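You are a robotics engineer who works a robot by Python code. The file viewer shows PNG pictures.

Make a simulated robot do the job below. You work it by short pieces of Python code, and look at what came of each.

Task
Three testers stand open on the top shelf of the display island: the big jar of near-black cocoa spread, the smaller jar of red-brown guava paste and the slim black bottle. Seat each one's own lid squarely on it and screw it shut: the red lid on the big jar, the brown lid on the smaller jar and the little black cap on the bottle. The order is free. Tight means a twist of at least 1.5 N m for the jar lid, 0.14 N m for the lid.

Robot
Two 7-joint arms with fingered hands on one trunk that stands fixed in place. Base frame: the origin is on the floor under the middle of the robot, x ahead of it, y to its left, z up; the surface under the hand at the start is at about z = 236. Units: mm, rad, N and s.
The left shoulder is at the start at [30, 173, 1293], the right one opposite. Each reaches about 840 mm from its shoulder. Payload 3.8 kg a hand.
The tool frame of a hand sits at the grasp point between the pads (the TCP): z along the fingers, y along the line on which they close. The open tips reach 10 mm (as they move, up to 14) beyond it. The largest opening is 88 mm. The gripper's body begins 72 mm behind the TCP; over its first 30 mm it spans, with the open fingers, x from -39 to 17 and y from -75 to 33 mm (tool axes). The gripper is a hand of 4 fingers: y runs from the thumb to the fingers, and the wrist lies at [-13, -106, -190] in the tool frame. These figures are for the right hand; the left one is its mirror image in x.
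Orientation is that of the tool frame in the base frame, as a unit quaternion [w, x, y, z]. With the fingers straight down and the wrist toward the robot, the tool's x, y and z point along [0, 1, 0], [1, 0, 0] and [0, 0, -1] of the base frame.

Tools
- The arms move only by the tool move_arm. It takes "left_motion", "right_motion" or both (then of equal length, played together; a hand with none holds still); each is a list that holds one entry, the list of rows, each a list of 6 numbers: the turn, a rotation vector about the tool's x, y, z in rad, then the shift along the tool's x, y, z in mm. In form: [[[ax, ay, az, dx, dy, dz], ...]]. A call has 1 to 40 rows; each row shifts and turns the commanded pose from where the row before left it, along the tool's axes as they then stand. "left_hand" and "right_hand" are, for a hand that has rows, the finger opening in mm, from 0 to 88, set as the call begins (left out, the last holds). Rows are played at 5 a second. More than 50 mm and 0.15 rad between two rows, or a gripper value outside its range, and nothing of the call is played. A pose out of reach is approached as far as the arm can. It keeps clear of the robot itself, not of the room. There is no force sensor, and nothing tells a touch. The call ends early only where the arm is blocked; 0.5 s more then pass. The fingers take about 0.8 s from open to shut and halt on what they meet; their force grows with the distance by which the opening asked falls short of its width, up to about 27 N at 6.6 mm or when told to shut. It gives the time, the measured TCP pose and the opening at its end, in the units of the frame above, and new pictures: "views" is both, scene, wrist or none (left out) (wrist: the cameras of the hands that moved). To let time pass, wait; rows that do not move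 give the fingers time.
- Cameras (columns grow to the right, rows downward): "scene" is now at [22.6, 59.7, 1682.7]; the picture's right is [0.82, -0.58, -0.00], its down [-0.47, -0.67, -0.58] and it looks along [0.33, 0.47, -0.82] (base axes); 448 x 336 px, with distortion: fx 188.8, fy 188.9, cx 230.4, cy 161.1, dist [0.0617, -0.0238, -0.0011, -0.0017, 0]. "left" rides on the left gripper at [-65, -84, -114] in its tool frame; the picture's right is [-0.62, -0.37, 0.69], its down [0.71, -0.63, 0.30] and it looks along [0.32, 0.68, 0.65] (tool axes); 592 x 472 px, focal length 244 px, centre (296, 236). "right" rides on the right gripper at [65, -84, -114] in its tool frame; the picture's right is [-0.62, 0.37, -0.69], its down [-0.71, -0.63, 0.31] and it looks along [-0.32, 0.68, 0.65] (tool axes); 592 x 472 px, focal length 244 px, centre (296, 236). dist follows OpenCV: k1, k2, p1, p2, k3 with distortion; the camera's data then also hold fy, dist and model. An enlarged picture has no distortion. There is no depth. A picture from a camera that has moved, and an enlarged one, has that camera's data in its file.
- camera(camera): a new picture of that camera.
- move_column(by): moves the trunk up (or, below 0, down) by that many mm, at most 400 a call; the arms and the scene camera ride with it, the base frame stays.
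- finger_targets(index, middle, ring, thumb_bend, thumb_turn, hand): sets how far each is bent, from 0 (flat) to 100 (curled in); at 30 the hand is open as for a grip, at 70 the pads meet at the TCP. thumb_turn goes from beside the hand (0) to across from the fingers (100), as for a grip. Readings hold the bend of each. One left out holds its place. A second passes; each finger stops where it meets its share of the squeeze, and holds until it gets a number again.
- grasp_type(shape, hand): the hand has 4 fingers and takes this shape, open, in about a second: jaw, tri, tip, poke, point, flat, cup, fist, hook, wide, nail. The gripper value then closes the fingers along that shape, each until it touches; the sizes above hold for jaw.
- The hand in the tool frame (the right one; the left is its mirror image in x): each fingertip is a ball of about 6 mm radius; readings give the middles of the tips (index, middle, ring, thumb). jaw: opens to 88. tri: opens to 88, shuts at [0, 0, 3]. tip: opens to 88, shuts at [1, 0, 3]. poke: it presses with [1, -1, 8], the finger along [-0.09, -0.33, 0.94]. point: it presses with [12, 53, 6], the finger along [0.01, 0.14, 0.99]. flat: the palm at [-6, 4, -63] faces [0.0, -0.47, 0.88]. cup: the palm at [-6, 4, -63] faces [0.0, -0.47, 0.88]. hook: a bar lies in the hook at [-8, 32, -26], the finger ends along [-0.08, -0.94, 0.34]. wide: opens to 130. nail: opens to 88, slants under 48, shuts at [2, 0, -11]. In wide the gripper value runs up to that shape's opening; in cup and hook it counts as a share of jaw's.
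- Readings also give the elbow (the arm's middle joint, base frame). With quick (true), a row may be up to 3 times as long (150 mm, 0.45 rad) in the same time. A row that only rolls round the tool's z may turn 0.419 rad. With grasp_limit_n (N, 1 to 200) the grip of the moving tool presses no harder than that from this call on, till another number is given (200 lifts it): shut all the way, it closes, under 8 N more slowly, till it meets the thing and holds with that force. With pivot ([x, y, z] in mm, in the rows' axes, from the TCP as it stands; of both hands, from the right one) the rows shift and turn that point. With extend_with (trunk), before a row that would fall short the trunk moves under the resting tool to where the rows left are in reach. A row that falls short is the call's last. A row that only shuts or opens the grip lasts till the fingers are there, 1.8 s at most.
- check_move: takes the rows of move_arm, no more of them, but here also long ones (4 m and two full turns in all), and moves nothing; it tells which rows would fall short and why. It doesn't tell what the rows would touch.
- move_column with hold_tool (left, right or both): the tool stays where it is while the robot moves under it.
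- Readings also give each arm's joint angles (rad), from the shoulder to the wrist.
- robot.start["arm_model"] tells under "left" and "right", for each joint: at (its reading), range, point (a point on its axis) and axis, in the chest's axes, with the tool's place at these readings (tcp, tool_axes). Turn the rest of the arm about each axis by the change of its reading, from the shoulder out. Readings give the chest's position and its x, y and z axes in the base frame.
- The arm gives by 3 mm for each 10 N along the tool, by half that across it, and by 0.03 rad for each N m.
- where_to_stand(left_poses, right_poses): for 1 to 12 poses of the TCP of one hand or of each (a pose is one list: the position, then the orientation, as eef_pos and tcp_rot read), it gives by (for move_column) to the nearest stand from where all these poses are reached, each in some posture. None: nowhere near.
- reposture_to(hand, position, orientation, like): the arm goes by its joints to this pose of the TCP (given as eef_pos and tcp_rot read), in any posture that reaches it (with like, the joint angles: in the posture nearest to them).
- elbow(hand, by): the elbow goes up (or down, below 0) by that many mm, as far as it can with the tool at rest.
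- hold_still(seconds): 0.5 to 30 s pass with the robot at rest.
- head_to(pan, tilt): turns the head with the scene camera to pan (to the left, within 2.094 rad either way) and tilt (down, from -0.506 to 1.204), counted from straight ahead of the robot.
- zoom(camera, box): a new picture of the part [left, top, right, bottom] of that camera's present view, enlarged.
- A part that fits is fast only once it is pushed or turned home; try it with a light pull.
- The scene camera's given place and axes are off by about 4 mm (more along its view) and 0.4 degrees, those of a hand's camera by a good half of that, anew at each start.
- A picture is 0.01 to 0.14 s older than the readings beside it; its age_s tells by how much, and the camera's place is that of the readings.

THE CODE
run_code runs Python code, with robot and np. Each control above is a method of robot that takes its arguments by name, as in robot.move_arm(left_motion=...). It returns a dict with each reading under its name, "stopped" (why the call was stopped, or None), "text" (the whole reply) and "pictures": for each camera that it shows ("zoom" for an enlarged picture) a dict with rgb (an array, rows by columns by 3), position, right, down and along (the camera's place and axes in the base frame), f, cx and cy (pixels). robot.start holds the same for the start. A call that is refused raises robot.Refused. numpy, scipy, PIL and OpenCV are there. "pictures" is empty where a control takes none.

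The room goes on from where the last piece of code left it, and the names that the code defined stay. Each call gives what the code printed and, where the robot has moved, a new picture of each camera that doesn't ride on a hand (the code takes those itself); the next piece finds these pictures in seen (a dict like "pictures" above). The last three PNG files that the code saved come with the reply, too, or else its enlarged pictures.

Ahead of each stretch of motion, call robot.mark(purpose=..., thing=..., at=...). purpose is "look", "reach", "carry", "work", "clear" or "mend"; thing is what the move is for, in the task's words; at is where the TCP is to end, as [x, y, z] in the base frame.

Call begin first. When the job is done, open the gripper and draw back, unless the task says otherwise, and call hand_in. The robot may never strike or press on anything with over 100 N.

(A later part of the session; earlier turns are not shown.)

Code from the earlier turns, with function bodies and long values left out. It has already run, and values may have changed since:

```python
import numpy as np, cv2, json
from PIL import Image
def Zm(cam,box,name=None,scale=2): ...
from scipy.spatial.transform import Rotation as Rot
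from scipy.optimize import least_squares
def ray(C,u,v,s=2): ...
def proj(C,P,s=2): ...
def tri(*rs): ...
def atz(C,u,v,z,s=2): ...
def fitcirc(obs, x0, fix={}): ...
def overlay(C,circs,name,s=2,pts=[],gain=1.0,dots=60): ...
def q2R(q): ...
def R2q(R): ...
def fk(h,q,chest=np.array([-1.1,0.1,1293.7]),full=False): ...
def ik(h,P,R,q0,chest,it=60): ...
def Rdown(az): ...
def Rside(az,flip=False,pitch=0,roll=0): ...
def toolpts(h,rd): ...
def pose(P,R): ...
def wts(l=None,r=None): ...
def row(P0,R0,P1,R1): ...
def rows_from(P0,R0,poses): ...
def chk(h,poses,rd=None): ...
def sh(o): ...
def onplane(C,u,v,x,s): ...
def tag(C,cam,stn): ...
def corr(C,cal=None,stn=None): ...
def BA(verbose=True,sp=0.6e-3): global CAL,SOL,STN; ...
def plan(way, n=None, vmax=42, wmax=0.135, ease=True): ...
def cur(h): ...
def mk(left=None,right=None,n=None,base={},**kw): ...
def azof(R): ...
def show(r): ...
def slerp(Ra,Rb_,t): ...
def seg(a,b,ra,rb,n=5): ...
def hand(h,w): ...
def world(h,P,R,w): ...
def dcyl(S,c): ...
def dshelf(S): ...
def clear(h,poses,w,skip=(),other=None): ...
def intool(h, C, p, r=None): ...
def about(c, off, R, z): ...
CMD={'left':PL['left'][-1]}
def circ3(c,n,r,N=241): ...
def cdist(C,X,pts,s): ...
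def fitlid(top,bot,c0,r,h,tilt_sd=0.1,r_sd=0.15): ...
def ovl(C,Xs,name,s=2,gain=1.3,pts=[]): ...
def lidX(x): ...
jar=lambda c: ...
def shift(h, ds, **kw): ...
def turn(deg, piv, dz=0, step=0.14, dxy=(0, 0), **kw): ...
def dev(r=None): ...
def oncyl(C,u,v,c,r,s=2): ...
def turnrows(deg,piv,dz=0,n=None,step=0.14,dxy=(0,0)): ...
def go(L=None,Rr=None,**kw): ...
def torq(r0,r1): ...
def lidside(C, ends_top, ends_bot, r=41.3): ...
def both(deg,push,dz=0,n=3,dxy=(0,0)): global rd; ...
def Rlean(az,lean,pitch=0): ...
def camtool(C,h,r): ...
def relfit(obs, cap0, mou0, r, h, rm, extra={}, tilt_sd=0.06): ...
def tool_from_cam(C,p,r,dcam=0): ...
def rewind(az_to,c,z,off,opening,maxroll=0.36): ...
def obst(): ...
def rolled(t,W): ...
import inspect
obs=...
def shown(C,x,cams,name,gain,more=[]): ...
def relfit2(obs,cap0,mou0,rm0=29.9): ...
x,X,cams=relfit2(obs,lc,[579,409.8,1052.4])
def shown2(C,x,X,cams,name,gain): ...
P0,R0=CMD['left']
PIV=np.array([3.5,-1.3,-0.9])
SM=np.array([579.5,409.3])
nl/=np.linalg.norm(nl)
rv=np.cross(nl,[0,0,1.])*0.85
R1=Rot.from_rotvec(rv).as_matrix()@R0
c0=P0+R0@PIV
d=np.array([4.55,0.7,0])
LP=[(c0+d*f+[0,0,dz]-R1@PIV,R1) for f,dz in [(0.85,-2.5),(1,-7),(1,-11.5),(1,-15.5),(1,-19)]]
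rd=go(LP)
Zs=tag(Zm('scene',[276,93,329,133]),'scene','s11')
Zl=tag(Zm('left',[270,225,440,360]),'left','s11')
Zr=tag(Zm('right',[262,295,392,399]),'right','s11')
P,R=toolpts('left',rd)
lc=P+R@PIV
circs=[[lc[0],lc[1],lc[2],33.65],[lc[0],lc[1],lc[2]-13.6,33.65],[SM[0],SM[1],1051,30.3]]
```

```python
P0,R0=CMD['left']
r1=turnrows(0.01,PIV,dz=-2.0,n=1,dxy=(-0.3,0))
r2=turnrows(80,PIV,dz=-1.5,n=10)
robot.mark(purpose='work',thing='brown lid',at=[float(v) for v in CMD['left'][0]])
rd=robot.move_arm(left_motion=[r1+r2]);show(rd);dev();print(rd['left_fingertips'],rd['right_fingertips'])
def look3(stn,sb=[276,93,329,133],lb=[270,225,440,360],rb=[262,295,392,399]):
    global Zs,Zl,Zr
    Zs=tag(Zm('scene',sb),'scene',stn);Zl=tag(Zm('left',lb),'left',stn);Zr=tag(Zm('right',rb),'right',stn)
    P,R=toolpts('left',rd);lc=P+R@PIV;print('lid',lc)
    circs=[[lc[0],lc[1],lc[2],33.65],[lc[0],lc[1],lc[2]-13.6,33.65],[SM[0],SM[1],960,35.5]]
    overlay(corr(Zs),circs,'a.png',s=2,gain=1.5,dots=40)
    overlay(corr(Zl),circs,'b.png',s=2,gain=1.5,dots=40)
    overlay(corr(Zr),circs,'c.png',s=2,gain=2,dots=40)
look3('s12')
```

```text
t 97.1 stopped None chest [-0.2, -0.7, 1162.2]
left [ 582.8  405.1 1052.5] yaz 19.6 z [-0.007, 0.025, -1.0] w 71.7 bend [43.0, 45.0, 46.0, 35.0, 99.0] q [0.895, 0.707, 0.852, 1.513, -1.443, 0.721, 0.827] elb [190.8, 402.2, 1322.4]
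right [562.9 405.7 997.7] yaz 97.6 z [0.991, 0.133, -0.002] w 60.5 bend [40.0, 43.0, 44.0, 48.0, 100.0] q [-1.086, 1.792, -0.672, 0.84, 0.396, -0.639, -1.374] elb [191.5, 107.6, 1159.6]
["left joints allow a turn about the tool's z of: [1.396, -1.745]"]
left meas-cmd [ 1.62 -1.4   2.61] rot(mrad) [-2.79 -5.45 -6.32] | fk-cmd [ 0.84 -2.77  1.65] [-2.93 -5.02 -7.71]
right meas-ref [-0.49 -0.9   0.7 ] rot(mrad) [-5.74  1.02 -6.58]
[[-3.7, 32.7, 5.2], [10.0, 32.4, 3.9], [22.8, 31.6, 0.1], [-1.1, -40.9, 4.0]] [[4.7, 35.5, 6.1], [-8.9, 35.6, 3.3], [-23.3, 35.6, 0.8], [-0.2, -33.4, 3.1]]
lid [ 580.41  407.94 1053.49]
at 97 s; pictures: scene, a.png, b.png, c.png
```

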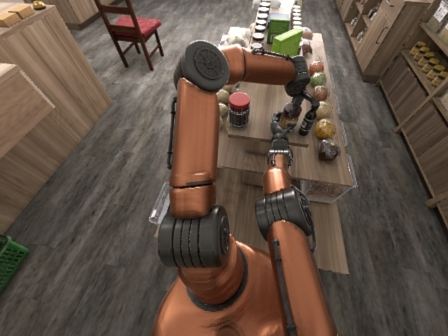

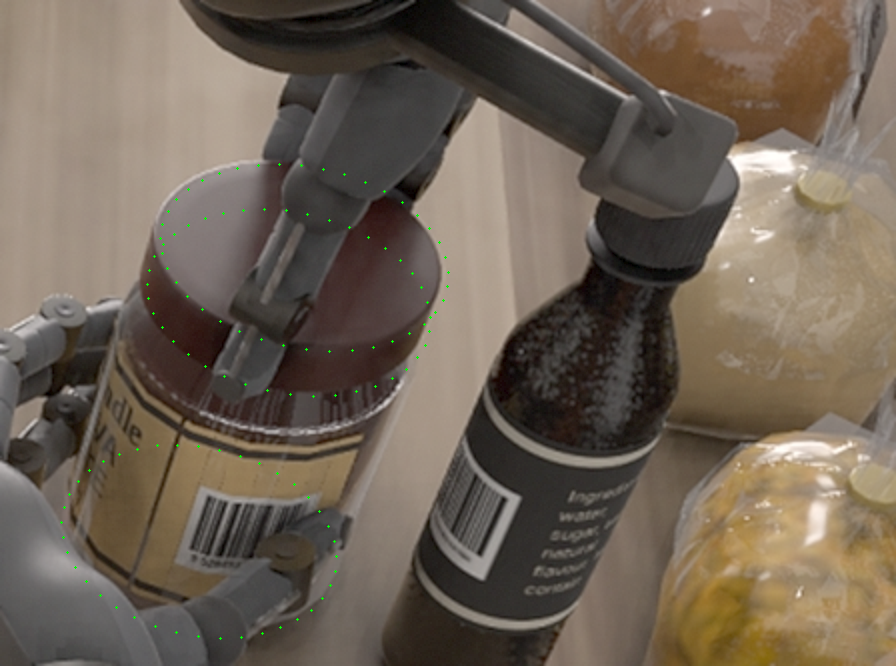

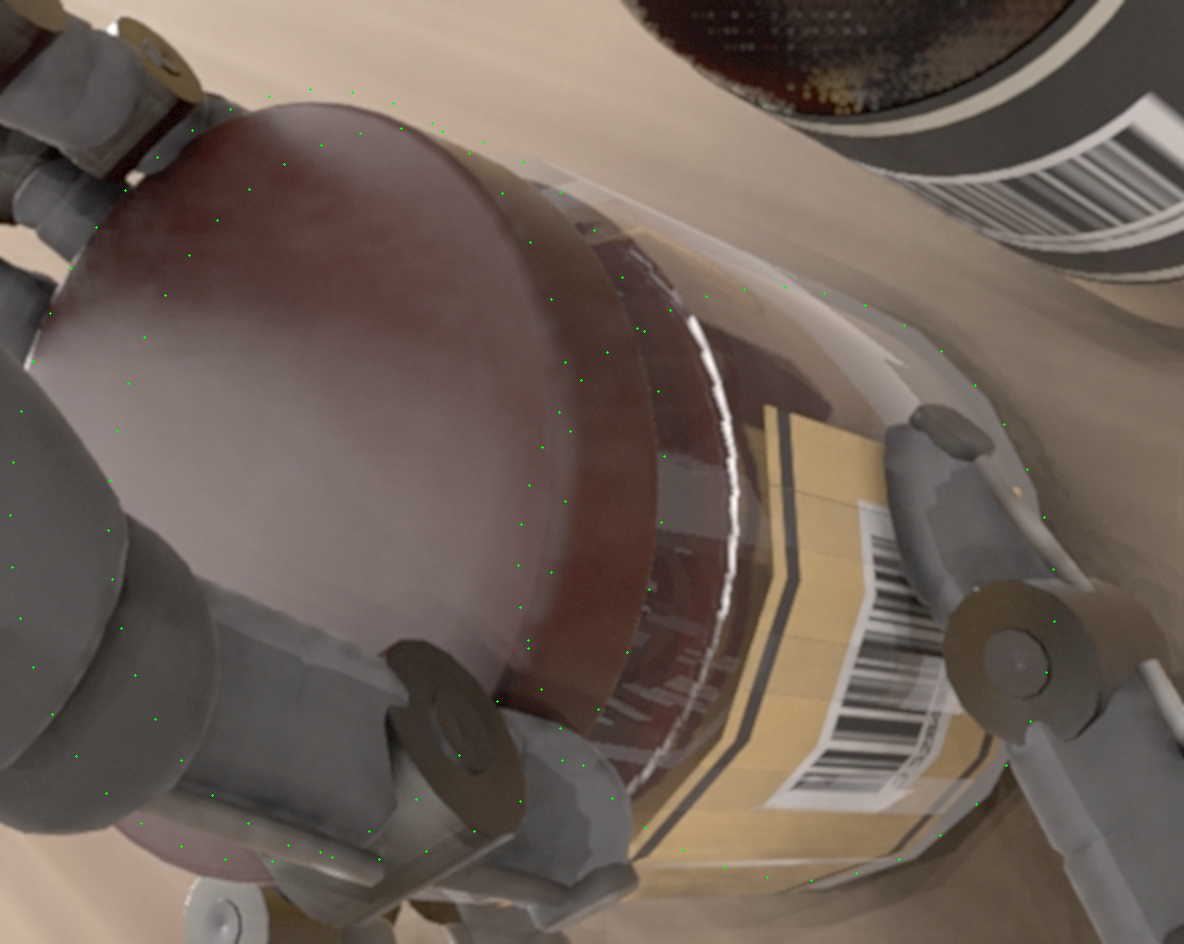

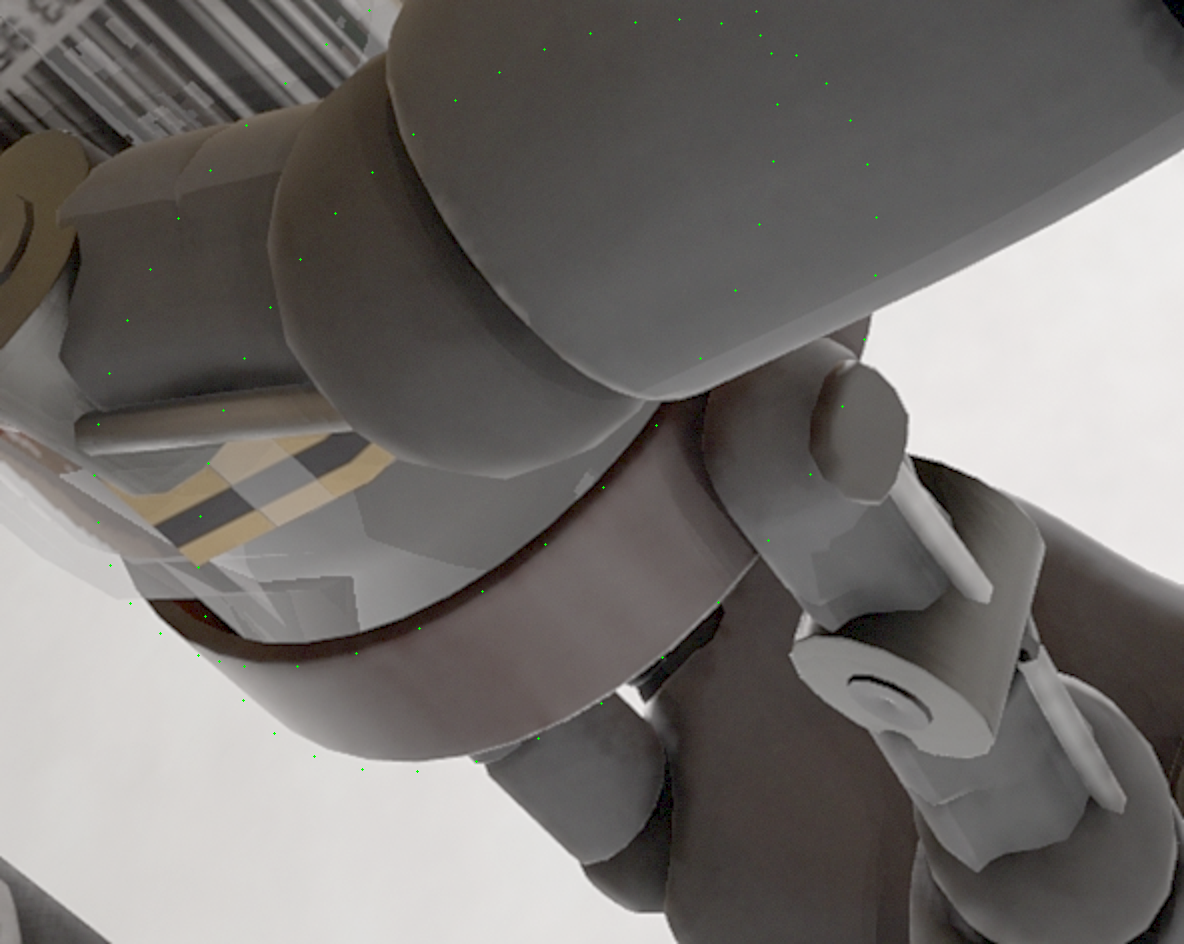

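```python
P0,R0=CMD['left'];c=P0+R0@PIV
for a in range(-60,101,10):
    Ri=Rot.from_euler('z',a-azof(R0),degrees=True).as_matrix()@R0
    print(a,[clear('left',[(c-Ri@PIV+[1,-1,2.6],Ri)],w,skip=('small','shelf','big'),other=[CMD['right']]) for w in (64,78)])
r2=turnrows(30,PIV,dz=-0.5,n=4)
robot.mark(purpose='work',thing='brown lid',at=[float(v) for v in CMD['left'][0]])
rd=robot.move_arm(left_motion=[r2]);show(rd);dev();print(rd['left_fingertips'],rd['right_fingertips'])
look3('s13')
```

```text
-60 [{'bottle': (3.9, 'fing', 0), 'other': (22.4, 'thumb', 0)}, {'bottle': (-3.0, 'fing', 0), 'other': (19.1, 'thumb', 0)}]
-50 [{'bottle': (4.6, 'fing', 0), 'other': (22.6, 'thumb', 0)}, {'bottle': (-1.3, 'fing', 0), 'other': (19.2, 'thumb', 0)}]
-40 [{'bottle': (7.7, 'fing', 0), 'other': (23.6, 'thumb', 0)}, {'bottle': (3.7, 'fing', 0), 'other': (19.8, 'thumb', 0)}]
-30 [{'bottle': (12.3, 'fing', 0), 'other': (24.8, 'thumb', 0)}, {'bottle': (10.2, 'fing', 0), 'other': (20.4, 'thumb', 0)}]
-20 [{'bottle': (18.2, 'fing', 0), 'other': (26.7, 'thumb', 0)}, {'bottle': (17.5, 'fing', 0), 'other': (22.7, 'thumb', 0)}]
-10 [{'bottle': (24.7, 'fing', 0), 'other': (29.9, 'thumb', 0)}, {'bottle': (25.2, 'fing', 0), 'other': (25.5, 'thumb', 0)}]
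0 [{'bottle': (31.3, 'fing', 0), 'other': (33.7, 'thumb', 0)}, {'bottle': (32.7, 'fing', 0), 'other': (30.2, 'thumb', 0)}]
10 [{'bottle': (37.6, 'fing', 0), 'other': (38.6, 'thumb', 0)}, {'bottle': (37.6, 'fing', 0), 'other': (34.5, 'thumb', 0)}]
20 [{'bottle': (39.8, 'palm', 0), 'other': (43.3, 'thumb', 0)}, {'bottle': (39.8, 'palm', 0), 'other': (38.2, 'thumb', 0)}]
30 [{'bottle': (38.6, 'thumb', 0), 'other': (42.9, 'thumb', 0)}, {'bottle': (38.7, 'thumb', 0), 'other': (40.0, 'thumb', 0)}]
40 [{'bottle': (35.0, 'thumb', 0), 'other': (40.9, 'fing', 0)}, {'bottle': (35.0, 'thumb', 0), 'other': (39.8, 'thumb', 0)}]
50 [{'bottle': (29.9, 'thumb', 0), 'other': (35.1, 'fing', 0)}, {'bottle': (30.2, 'thumb', 0), 'other': (37.4, 'fing', 0)}]
60 [{'bottle': (23.9, 'thumb', 0), 'other': (29.8, 'fing', 0)}, {'bottle': (23.1, 'thumb', 0), 'other': (31.1, 'fing', 0)}]
70 [{'bottle': (18.0, 'thumb', 0), 'other': (25.6, 'fing', 0)}, {'bottle': (15.9, 'thumb', 0), 'other': (25.7, 'fing', 0)}]
80 [{'bottle': (12.4, 'thumb', 0), 'other': (23.0, 'fing', 0)}, {'bottle': (8.7, 'thumb', 0), 'other': (21.8, 'fing', 0)}]
90 [{'bottle': (8.0, 'thumb', 0), 'other': (21.9, 'fing', 0)}, {'bottle': (2.7, 'thumb', 0), 'other': (20.2, 'fing', 0)}]
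100 [{'bottle': (5.5, 'thumb', 0), 'other': (21.6, 'fing', 0)}, {'bottle': (-1.1, 'thumb', 0), 'other': (18.8, 'fing', 0)}]
t 98.4 stopped None chest [-0.3, 0.7, 1163.7]
left [ 582.1  405.  1053.1] yaz -9.7 z [0.012, 0.026, -1.0] w 71.7 bend [42.0, 45.0, 46.0, 35.0, 96.0] q [1.08, 0.873, 1.143, 1.393, -1.148, 0.752, -0.04] elb [177.8, 438.2, 1274.8]
right [562.4 404.5 996.9] yaz 96.8 z [0.993, 0.119, -0.003] w 55.2 bend [40.0, 43.0, 44.0, 50.0, 100.0] q [-1.091, 1.794, -0.67, 0.841, 0.426, -0.635, -1.396] elb [189.9, 107.8, 1162.0]
["left joints allow a turn about the tool's z of: [0.873, -2.269]"]
left meas-cmd [ 2.65 -0.68  3.71] rot(mrad) [-4.14 -9.66  6.04] | fk-cmd [ 1.75 -0.44  3.2 ] [ -5.14 -11.1    4.99]
right meas-ref [-0.99 -2.1  -0.1 ] rot(mrad) [ -5.84   2.43 -20.79]
[[-3.8, 33.7, 5.6], [10.7, 32.9, 3.9], [22.8, 31.6, 0.1], [-7.0, -39.5, 3.8]] [[4.7, 35.5, 6.1], [-9.1, 35.1, 4.6], [-23.9, 35.0, 0.8], [-0.6, -33.3, 3.1]]
lid [ 581.39  408.64 1054.09]
at 98 s; pictures: scene, a.png, b.png, c.png
```

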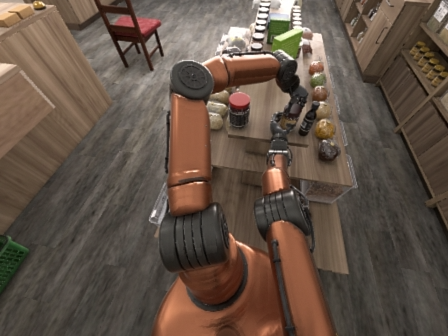

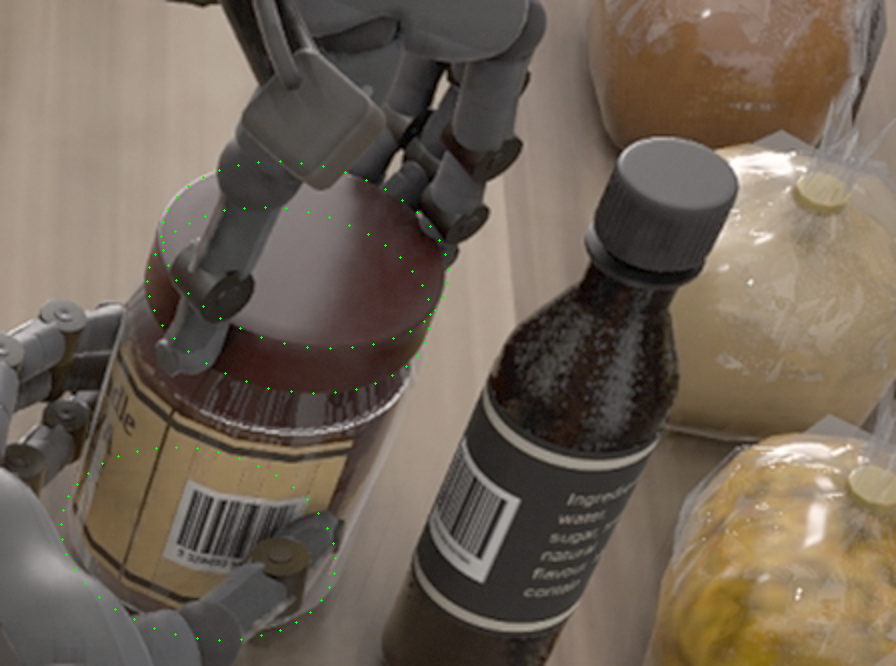

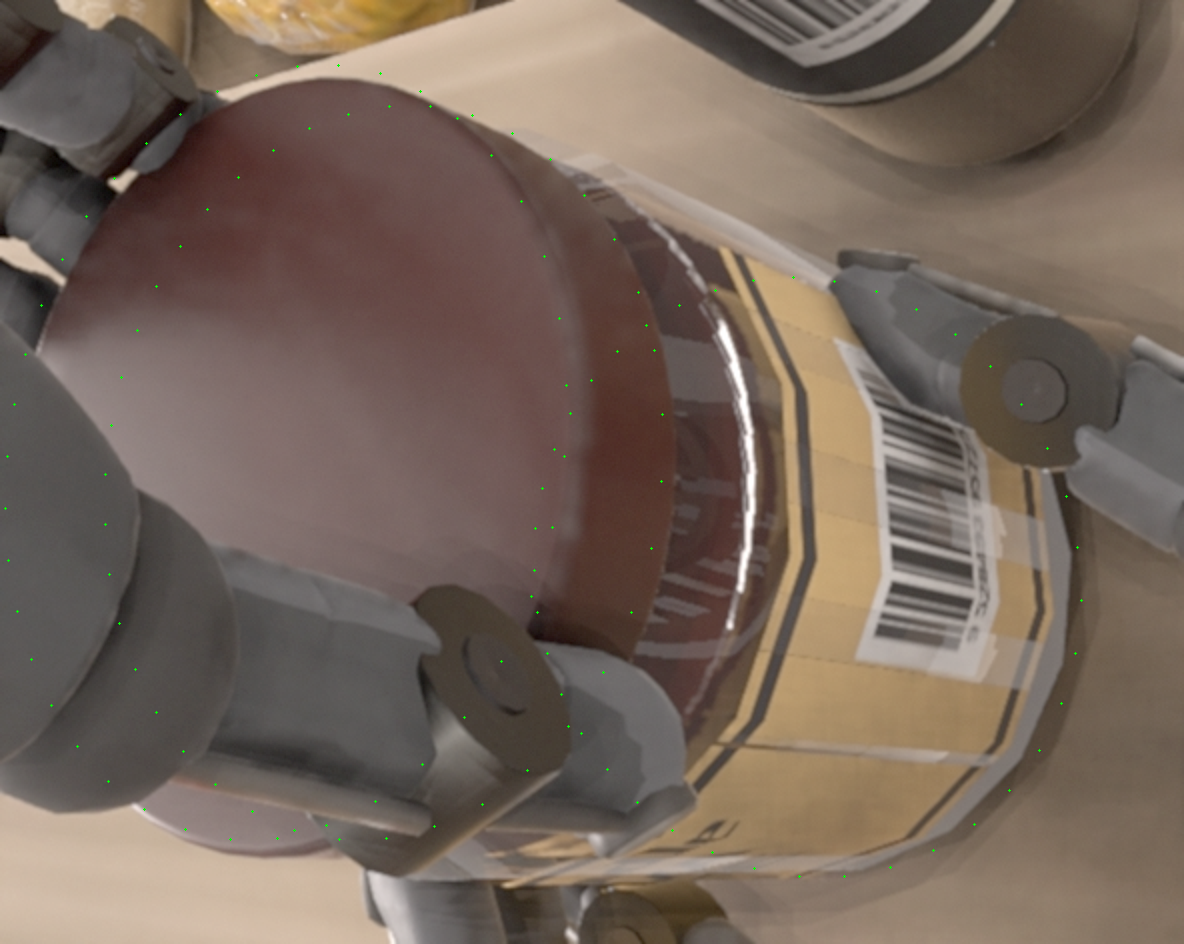

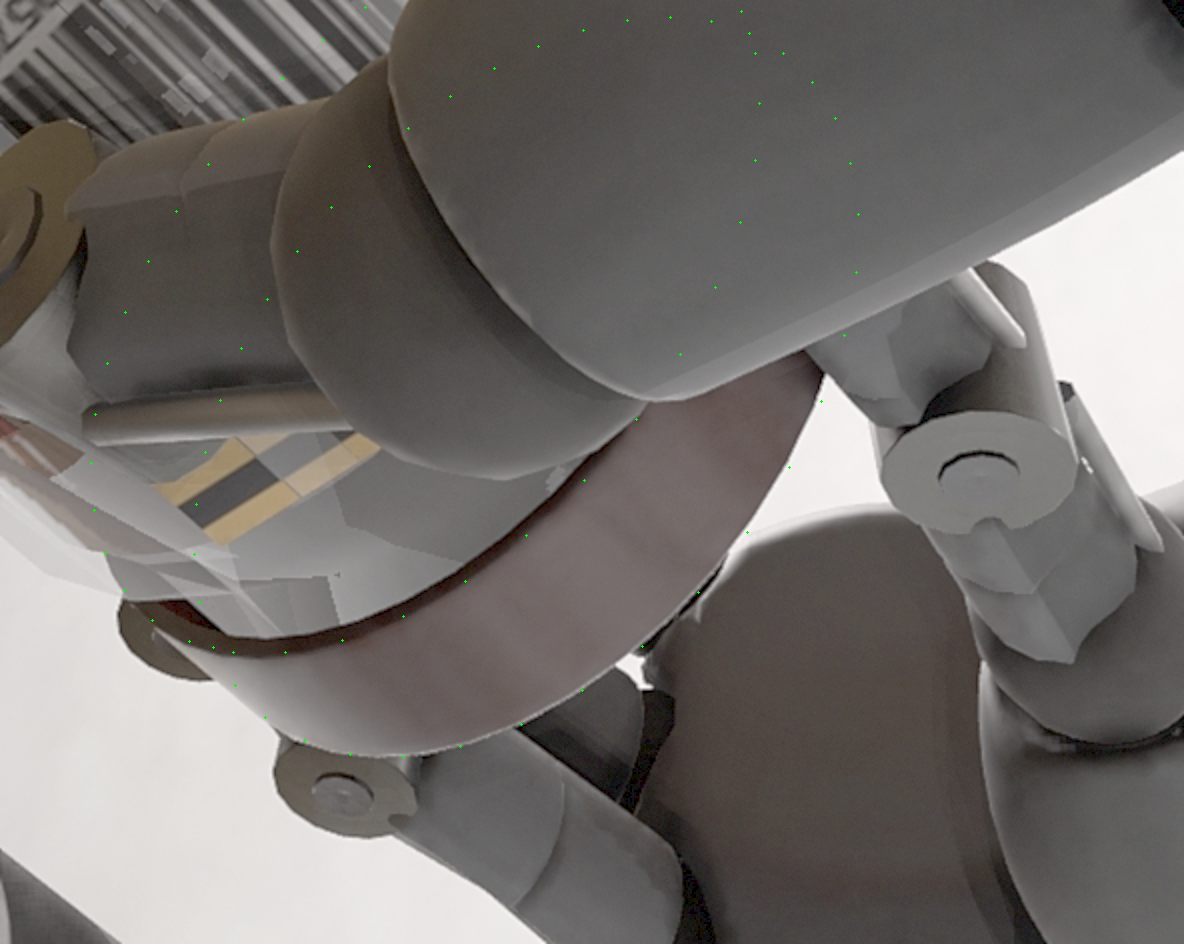

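```python
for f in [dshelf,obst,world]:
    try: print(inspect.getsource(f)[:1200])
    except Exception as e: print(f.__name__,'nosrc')
Pr,Rr=CMD['right']
for adv in (0,5,10,20):
    print(adv,[clear('right',[(Pr+Rr[:,2]*adv,Rr)],w,skip=('small','big')) for w in (64,80,84)])
print(obst())
Zw=tag(Zm('scene',[225,85,345,175],'a.png'),'scene','s13')
for z in (959,):
    pass
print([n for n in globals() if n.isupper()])
```

```text
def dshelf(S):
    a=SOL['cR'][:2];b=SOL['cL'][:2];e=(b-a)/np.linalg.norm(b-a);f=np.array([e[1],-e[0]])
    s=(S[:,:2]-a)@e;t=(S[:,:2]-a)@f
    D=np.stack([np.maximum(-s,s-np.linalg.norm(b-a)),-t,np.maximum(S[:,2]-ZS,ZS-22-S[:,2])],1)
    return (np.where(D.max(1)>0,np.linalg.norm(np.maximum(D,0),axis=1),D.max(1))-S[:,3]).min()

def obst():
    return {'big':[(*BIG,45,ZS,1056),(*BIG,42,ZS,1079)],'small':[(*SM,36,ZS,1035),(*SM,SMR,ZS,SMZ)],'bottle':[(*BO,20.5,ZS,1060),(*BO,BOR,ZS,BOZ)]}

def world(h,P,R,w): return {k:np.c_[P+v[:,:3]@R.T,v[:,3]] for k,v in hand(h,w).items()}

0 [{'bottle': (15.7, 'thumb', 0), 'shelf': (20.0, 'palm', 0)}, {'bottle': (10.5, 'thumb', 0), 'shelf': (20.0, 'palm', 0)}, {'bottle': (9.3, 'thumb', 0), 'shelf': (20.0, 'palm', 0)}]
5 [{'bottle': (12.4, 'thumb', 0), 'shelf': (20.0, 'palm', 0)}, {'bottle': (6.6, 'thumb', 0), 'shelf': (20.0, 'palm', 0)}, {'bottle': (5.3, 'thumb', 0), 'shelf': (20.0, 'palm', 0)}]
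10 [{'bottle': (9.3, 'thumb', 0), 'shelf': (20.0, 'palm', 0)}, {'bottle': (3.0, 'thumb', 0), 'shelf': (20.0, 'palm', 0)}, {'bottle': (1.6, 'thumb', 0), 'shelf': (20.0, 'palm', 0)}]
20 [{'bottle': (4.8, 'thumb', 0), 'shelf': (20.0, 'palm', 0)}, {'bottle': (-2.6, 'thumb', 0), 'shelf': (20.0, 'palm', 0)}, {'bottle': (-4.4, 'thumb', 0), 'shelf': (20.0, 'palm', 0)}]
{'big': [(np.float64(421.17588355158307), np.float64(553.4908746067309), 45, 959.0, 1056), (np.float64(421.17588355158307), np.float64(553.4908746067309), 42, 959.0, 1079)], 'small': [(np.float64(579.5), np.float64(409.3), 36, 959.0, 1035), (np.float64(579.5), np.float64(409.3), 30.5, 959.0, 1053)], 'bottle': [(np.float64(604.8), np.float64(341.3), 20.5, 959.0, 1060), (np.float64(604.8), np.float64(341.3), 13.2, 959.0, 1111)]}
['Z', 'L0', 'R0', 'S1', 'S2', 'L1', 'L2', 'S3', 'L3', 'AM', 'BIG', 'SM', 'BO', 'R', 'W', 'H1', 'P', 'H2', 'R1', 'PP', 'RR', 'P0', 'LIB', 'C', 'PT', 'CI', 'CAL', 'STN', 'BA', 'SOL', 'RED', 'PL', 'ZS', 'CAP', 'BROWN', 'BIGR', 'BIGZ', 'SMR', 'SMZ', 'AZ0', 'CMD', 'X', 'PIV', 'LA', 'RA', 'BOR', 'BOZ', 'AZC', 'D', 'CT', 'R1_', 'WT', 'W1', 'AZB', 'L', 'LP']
at 98 s; pictures: a.png
```

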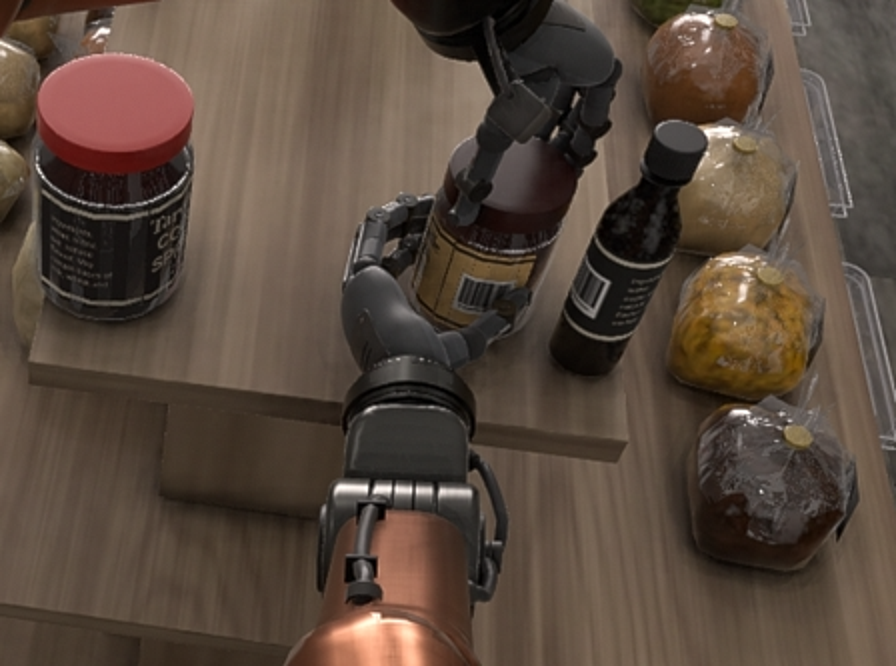

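```python
Pr,Rr=CMD['right'];zr=Rr[:,2]
P,R=toolpts('left',rd);P0,R0=CMD['left']
tgt=np.array([580.5,409.5,0])-zr*17.5
print('jar target',tgt,'edge dist',dshelf(np.array([[tgt[0],tgt[1],900,0]])),(tgt[:2]-SOL['cR'][:2])@np.array([(SOL['cL']-SOL['cR'])[1],-(SOL['cL']-SOL['cR'])[0]])/np.linalg.norm((SOL['cL']-SOL['cR'])[:2]))
save=dict(CMD)
z0=[0.]*6
r1=turnrows(-7,PIV,dz=3.4,n=1,dxy=(1.2,0))
r2=turnrows(-15,PIV,dz=0.4,n=3,dxy=tuple(-zr[:2]*17.5))
RA=[(Pr,Rr)]*2+[(Pr+zr*3*(i+1)/3,Rr) for i in range(3)]
rr=rows_from(Pr,Rr,RA);CMD['right']=RA[-1]
lr=[z0]+r1+r2
print(sh(robot.check_move(left_motion=[lr],right_motion=[rr])))
robot.mark(purpose='mend',thing='smaller jar',at=[float(v) for v in CMD['right'][0]])
rd=robot.move_arm(left_motion=[lr],right_motion=[rr],right_hand=81);show(rd);dev();print(rd['left_fingertips'],rd['right_fingertips'])
SM=tgt[:2].copy()
look3('s14',sb=[270,90,330,138])
```

```text
jar target [563.17 407.06   0.  ] edge dist 37.0 79.64152456303529
['every row is in reach', 'left fingertips at the last pose, as now bent (base frame): [[600.0, 407.0, 1048.0], [596.0, 421.0, 1050.0], [592.0, 433.0, 1055.0], [529.0, 389.0, 1050.0]]']
t 100.5 stopped None chest [-0.0, 0.8, 1164.5]
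left [ 565.8  404.2 1054.6] yaz 11.6 z [0.0, 0.026, -1.0] w 72.7 bend [43.0, 44.0, 48.0, 34.0, 98.0] q [0.986, 0.674, 0.901, 1.576, -1.356, 0.635, 0.637] elb [170.4, 414.0, 1329.5]
right [566.1 406.7 996.6] yaz 97.8 z [0.991, 0.136, 0.0] w 80.6 bend [32.0, 33.0, 33.0, 33.0, 98.0] q [-1.073, 1.799, -0.674, 0.817, 0.391, -0.632, -1.37] elb [197.0, 106.4, 1160.5]
["left joints allow a turn about the tool's z of: [1.396, -2.094]", "right joints allow a turn about the tool's z of: [0.524, -0.873]"]
left meas-cmd [1.17 0.44 1.41] rot(mrad) [-3.26 -8.87 -6.8 ] | fk-cmd [1.8  0.45 2.36] [ -4.08 -12.    -7.4 ]
right meas-ref [-0.26 -0.31 -0.4 ] rot(mrad) [ 0.   -0.   -3.67]
[[-5.4, 33.4, 5.7], [10.0, 34.7, 4.5], [24.1, 30.0, 1.2], [-1.6, -40.2, 4.2]] [[5.0, 47.3, 3.1], [-8.9, 47.2, 3.3], [-23.0, 46.3, 1.6], [0.3, -47.9, 2.0]]
lid [ 563.82  407.34 1055.58]
at 100 s; pictures: scene, a.png, b.png, c.png
```

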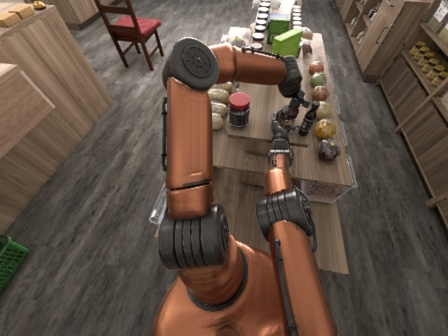

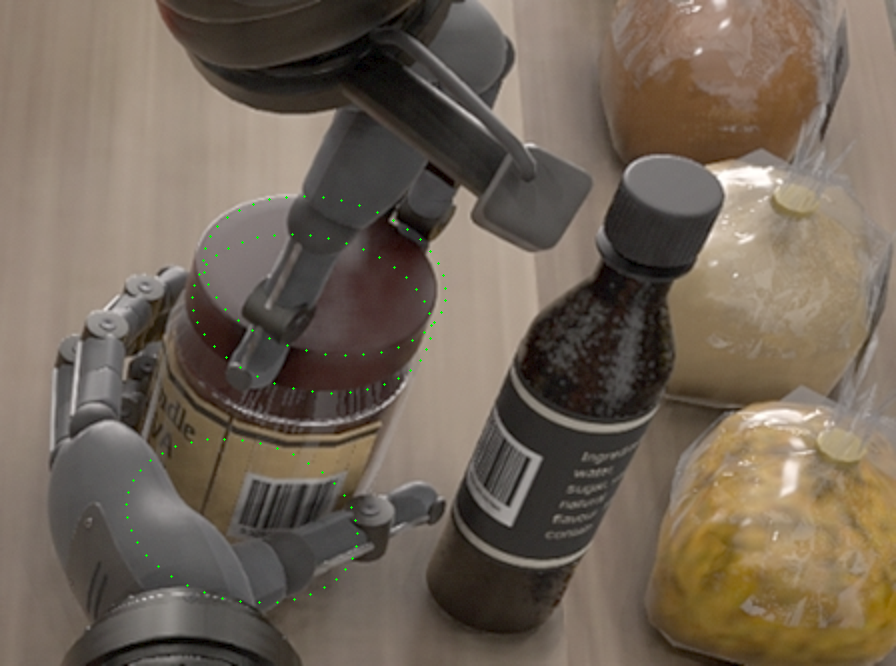

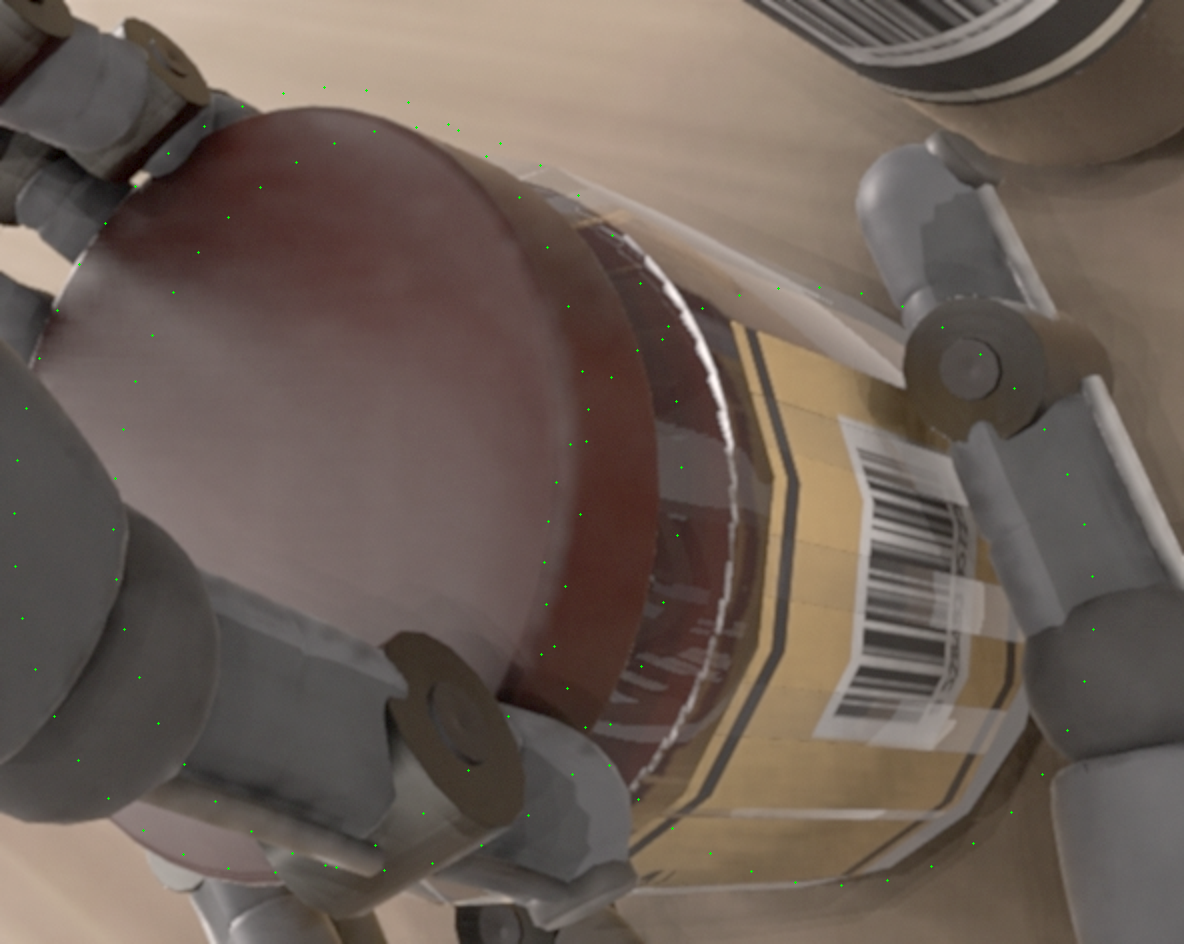

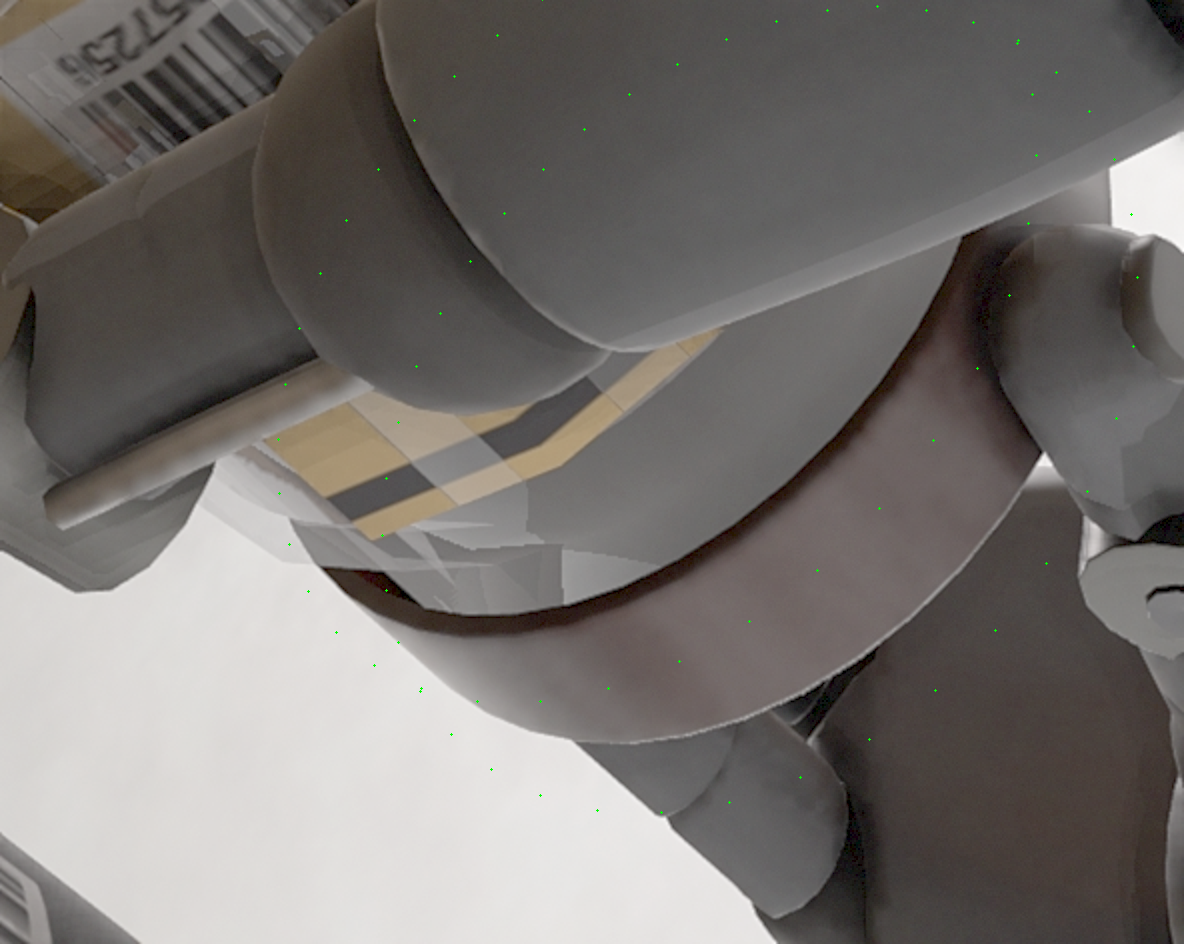

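```python
obsL=[(Zl,{'top':[(200,140),(330,106),(420,130),(510,215),(560,330),(575,450),(560,580),(130,835),(230,880),(90,245),(40,350)],
           'bot':[(520,178),(590,245),(640,360),(658,480),(645,600),(605,715)],'base':[(1028,722),(975,805),(900,868)]}),
      (Zr,{'bot':[(290,520),(325,570),(400,620),(480,634),(600,612),(720,548),(830,455),(920,340)],'top':[(470,700),(560,738),(650,742),(770,710),(880,645),(980,540),(1040,455),(1110,200)]}),
      (Zs,{'top':[(197,250),(230,207),(280,195),(430,260),(436,295),(410,340),(340,355),(215,300)],'bot':[(186,300),(230,362),(300,392),(370,388),(420,345)]})]
def jarfit(obs,c0):
    cams=sorted({C['cam'] for C,_ in obs})
    def geo(x):
        n=np.array([x[3],x[4],1]);n/=np.linalg.norm(n)
        return {'top':circ3(x[:3],n,33.4),'bot':circ3(x[:3]-13.4*n,n,33.65),'base':circ3(x[:3]-x[5]*n,n,35.5)}
    def res(x):
        X=geo(x);o=[]
        for C,d in obs:
            i=cams.index(C['cam']);D=dict(corr(C,stn={}));D['position']=D['position']+x[9+3*i:12+3*i]
            for k,p in d.items(): o+=list(cdist(D,X[k],p,2)/3)
        return o+[x[3]/.06,x[4]/.06,(x[5]-94.5)/1.]+list(x[6:9])+list(x[9:]/1.5)
    x0=np.r_[c0,0,0,94.5,0,0,0,np.zeros(3*len(cams))]
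    o=least_squares(res,x0,loss='soft_l1',x_scale=[1,1,1,.03,.03]+[1]*(len(x0)-5));x=o.x
    print('top',x[:3],'tilt',np.degrees(x[3:5]),'H',x[5],'cams',x[9:],'res',np.round(o.fun,1));return x,geo(x),cams
x,X,cams=jarfit(obsL,[563,408,1053])
shown2(Zs,x,X,cams,'a.png',1.5);shown2(Zl,x,X,cams,'b.png',1.5)
P,R=toolpts('left',rd);print('lid top in tool',R.T@(x[:3]-P))
P,R=toolpts('right',rd);print('jar in right',R.T@(x[:3]-56*np.array([x[3],x[4],1])-P))
```

```text
top [ 564.18  409.84 1054.29] tilt [-0.4  -1.61] H 94.80261917907613 cams [ 0.3   0.27 -0.33 -0.46 -0.57  0.26  0.15  0.27  0.06] res [ 0.1  0.5  1.1  0.8  0.5  0.4  0.7 -0.1  1.2 -0.2 -1.7  0.1 -0.4 -2.5 -2.5 -2.1 -0.3  0.3 -0.5  1.2 -0.1 -0.8 -0.1  0.6  0.7 -0.6 -1.4 -2.3 -0.7 -0.2  0.7
  1.5  1.7 -0.5 -0.3  0.4  0.7  0.7 -0.2  0.3 -0.3  0.7 -0.3 -0.4  0.1 -0.4  0.5  0.6  0.1 -0.1 -0.5  0.3 -0.  -0.   0.   0.2  0.2 -0.2 -0.3 -0.4  0.2  0.1
  0.2  0. ]
lid top in tool [ 5.84 -0.45  0.45]
jar in right [-1.69  4.88 -0.88]
at 100 s; pictures: a.png, b.png
```

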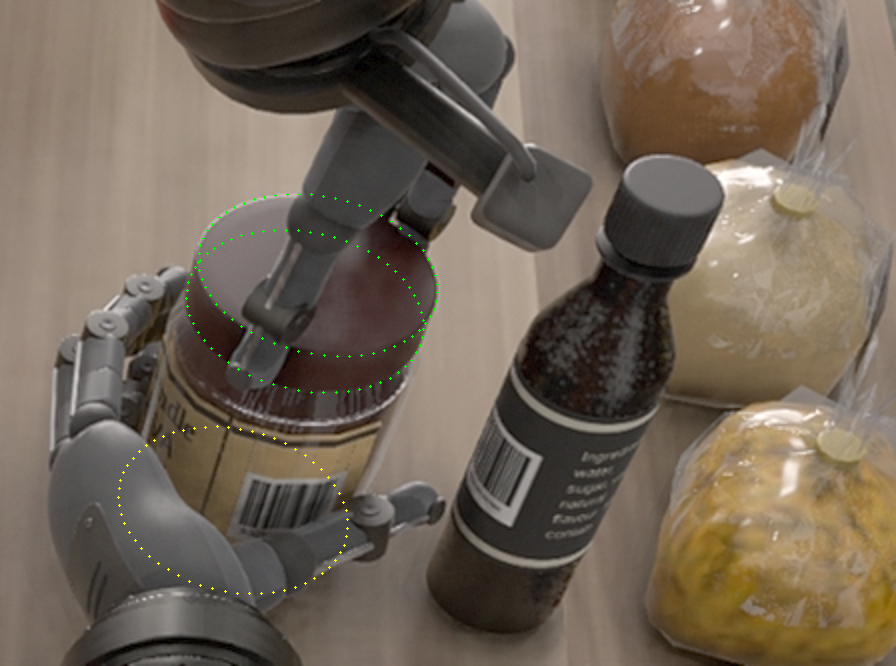

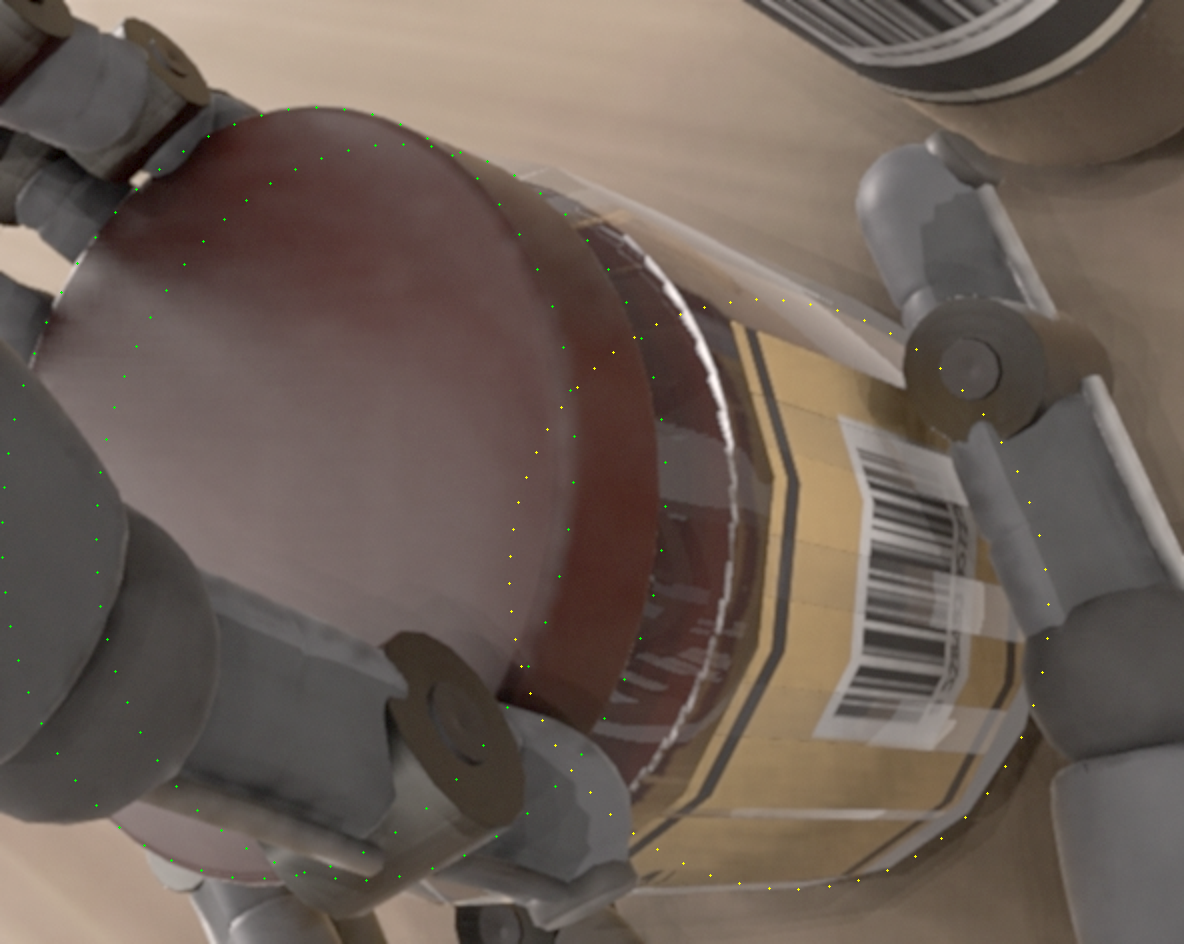

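```python
PIV=np.array([5.0,-0.8,0.0])
P0,R0=CMD['left'];c=P0+R0@PIV
R1=Rdown(azof(R0))
Pr,Rr=CMD['right']
LP=[(c-R1@PIV+[0,0,dz],R1) for dz in (0,-0.6,-1.2,-1.8,-2.4,-3,-3.6,-4)]
RA=[(Pr+Rr[:,1]*2+Rr[:,2]*1,Rr)]*8
robot.mark(purpose='reach',thing='smaller jar',at=[float(v) for v in RA[-1][0]])
rd=go(LP,RA,right_hand=0);show(rd);dev();print(rd['left_fingertips'],rd['right_fingertips'])
SM=np.array([564.3,409.8])
look3('s15',sb=[270,90,330,138])
```

```text
t 102.4 stopped None chest [-0.2, 0.5, 1164.5]
left [ 567.9  402.5 1051.9] yaz 11.5 z [0.005, -0.004, -1.0] w 71.8 bend [44.0, 45.0, 48.0, 35.0, 99.0] q [1.004, 0.682, 0.913, 1.571, -1.326, 0.625, 0.614] elb [169.2, 414.3, 1329.5]
right [567.9 407.2 997.6] yaz 97.6 z [0.991, 0.133, -0.002] w 60.1 bend [38.0, 42.0, 41.0, 50.0, 99.0] q [-1.068, 1.803, -0.675, 0.798, 0.394, -0.616, -1.379] elb [200.9, 102.6, 1156.6]
["left joints allow a turn about the tool's z of: [1.396, -2.094]", "right joints allow a turn about the tool's z of: [0.524, -0.873]"]
left meas-cmd [ 3.26 -1.26  2.56] rot(mrad) [-3.77 -4.66 -8.28] | fk-cmd [0.67 1.01 4.27] [-2.01 -6.47 -5.87]
right meas-ref [ 0.83 -1.93  0.6 ] rot(mrad) [-5.74  1.02 -6.58]
[[-4.0, 32.5, 5.5], [8.8, 33.5, 4.4], [22.9, 30.6, 1.4], [-0.8, -40.8, 4.7]] [[5.1, 39.9, 3.9], [-9.2, 37.8, 3.0], [-23.9, 38.9, 0.1], [0.3, -35.8, 1.4]]
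lid [ 566.12  407.24 1051.87]
at 102 s; pictures: scene, a.png, b.png, c.png
```

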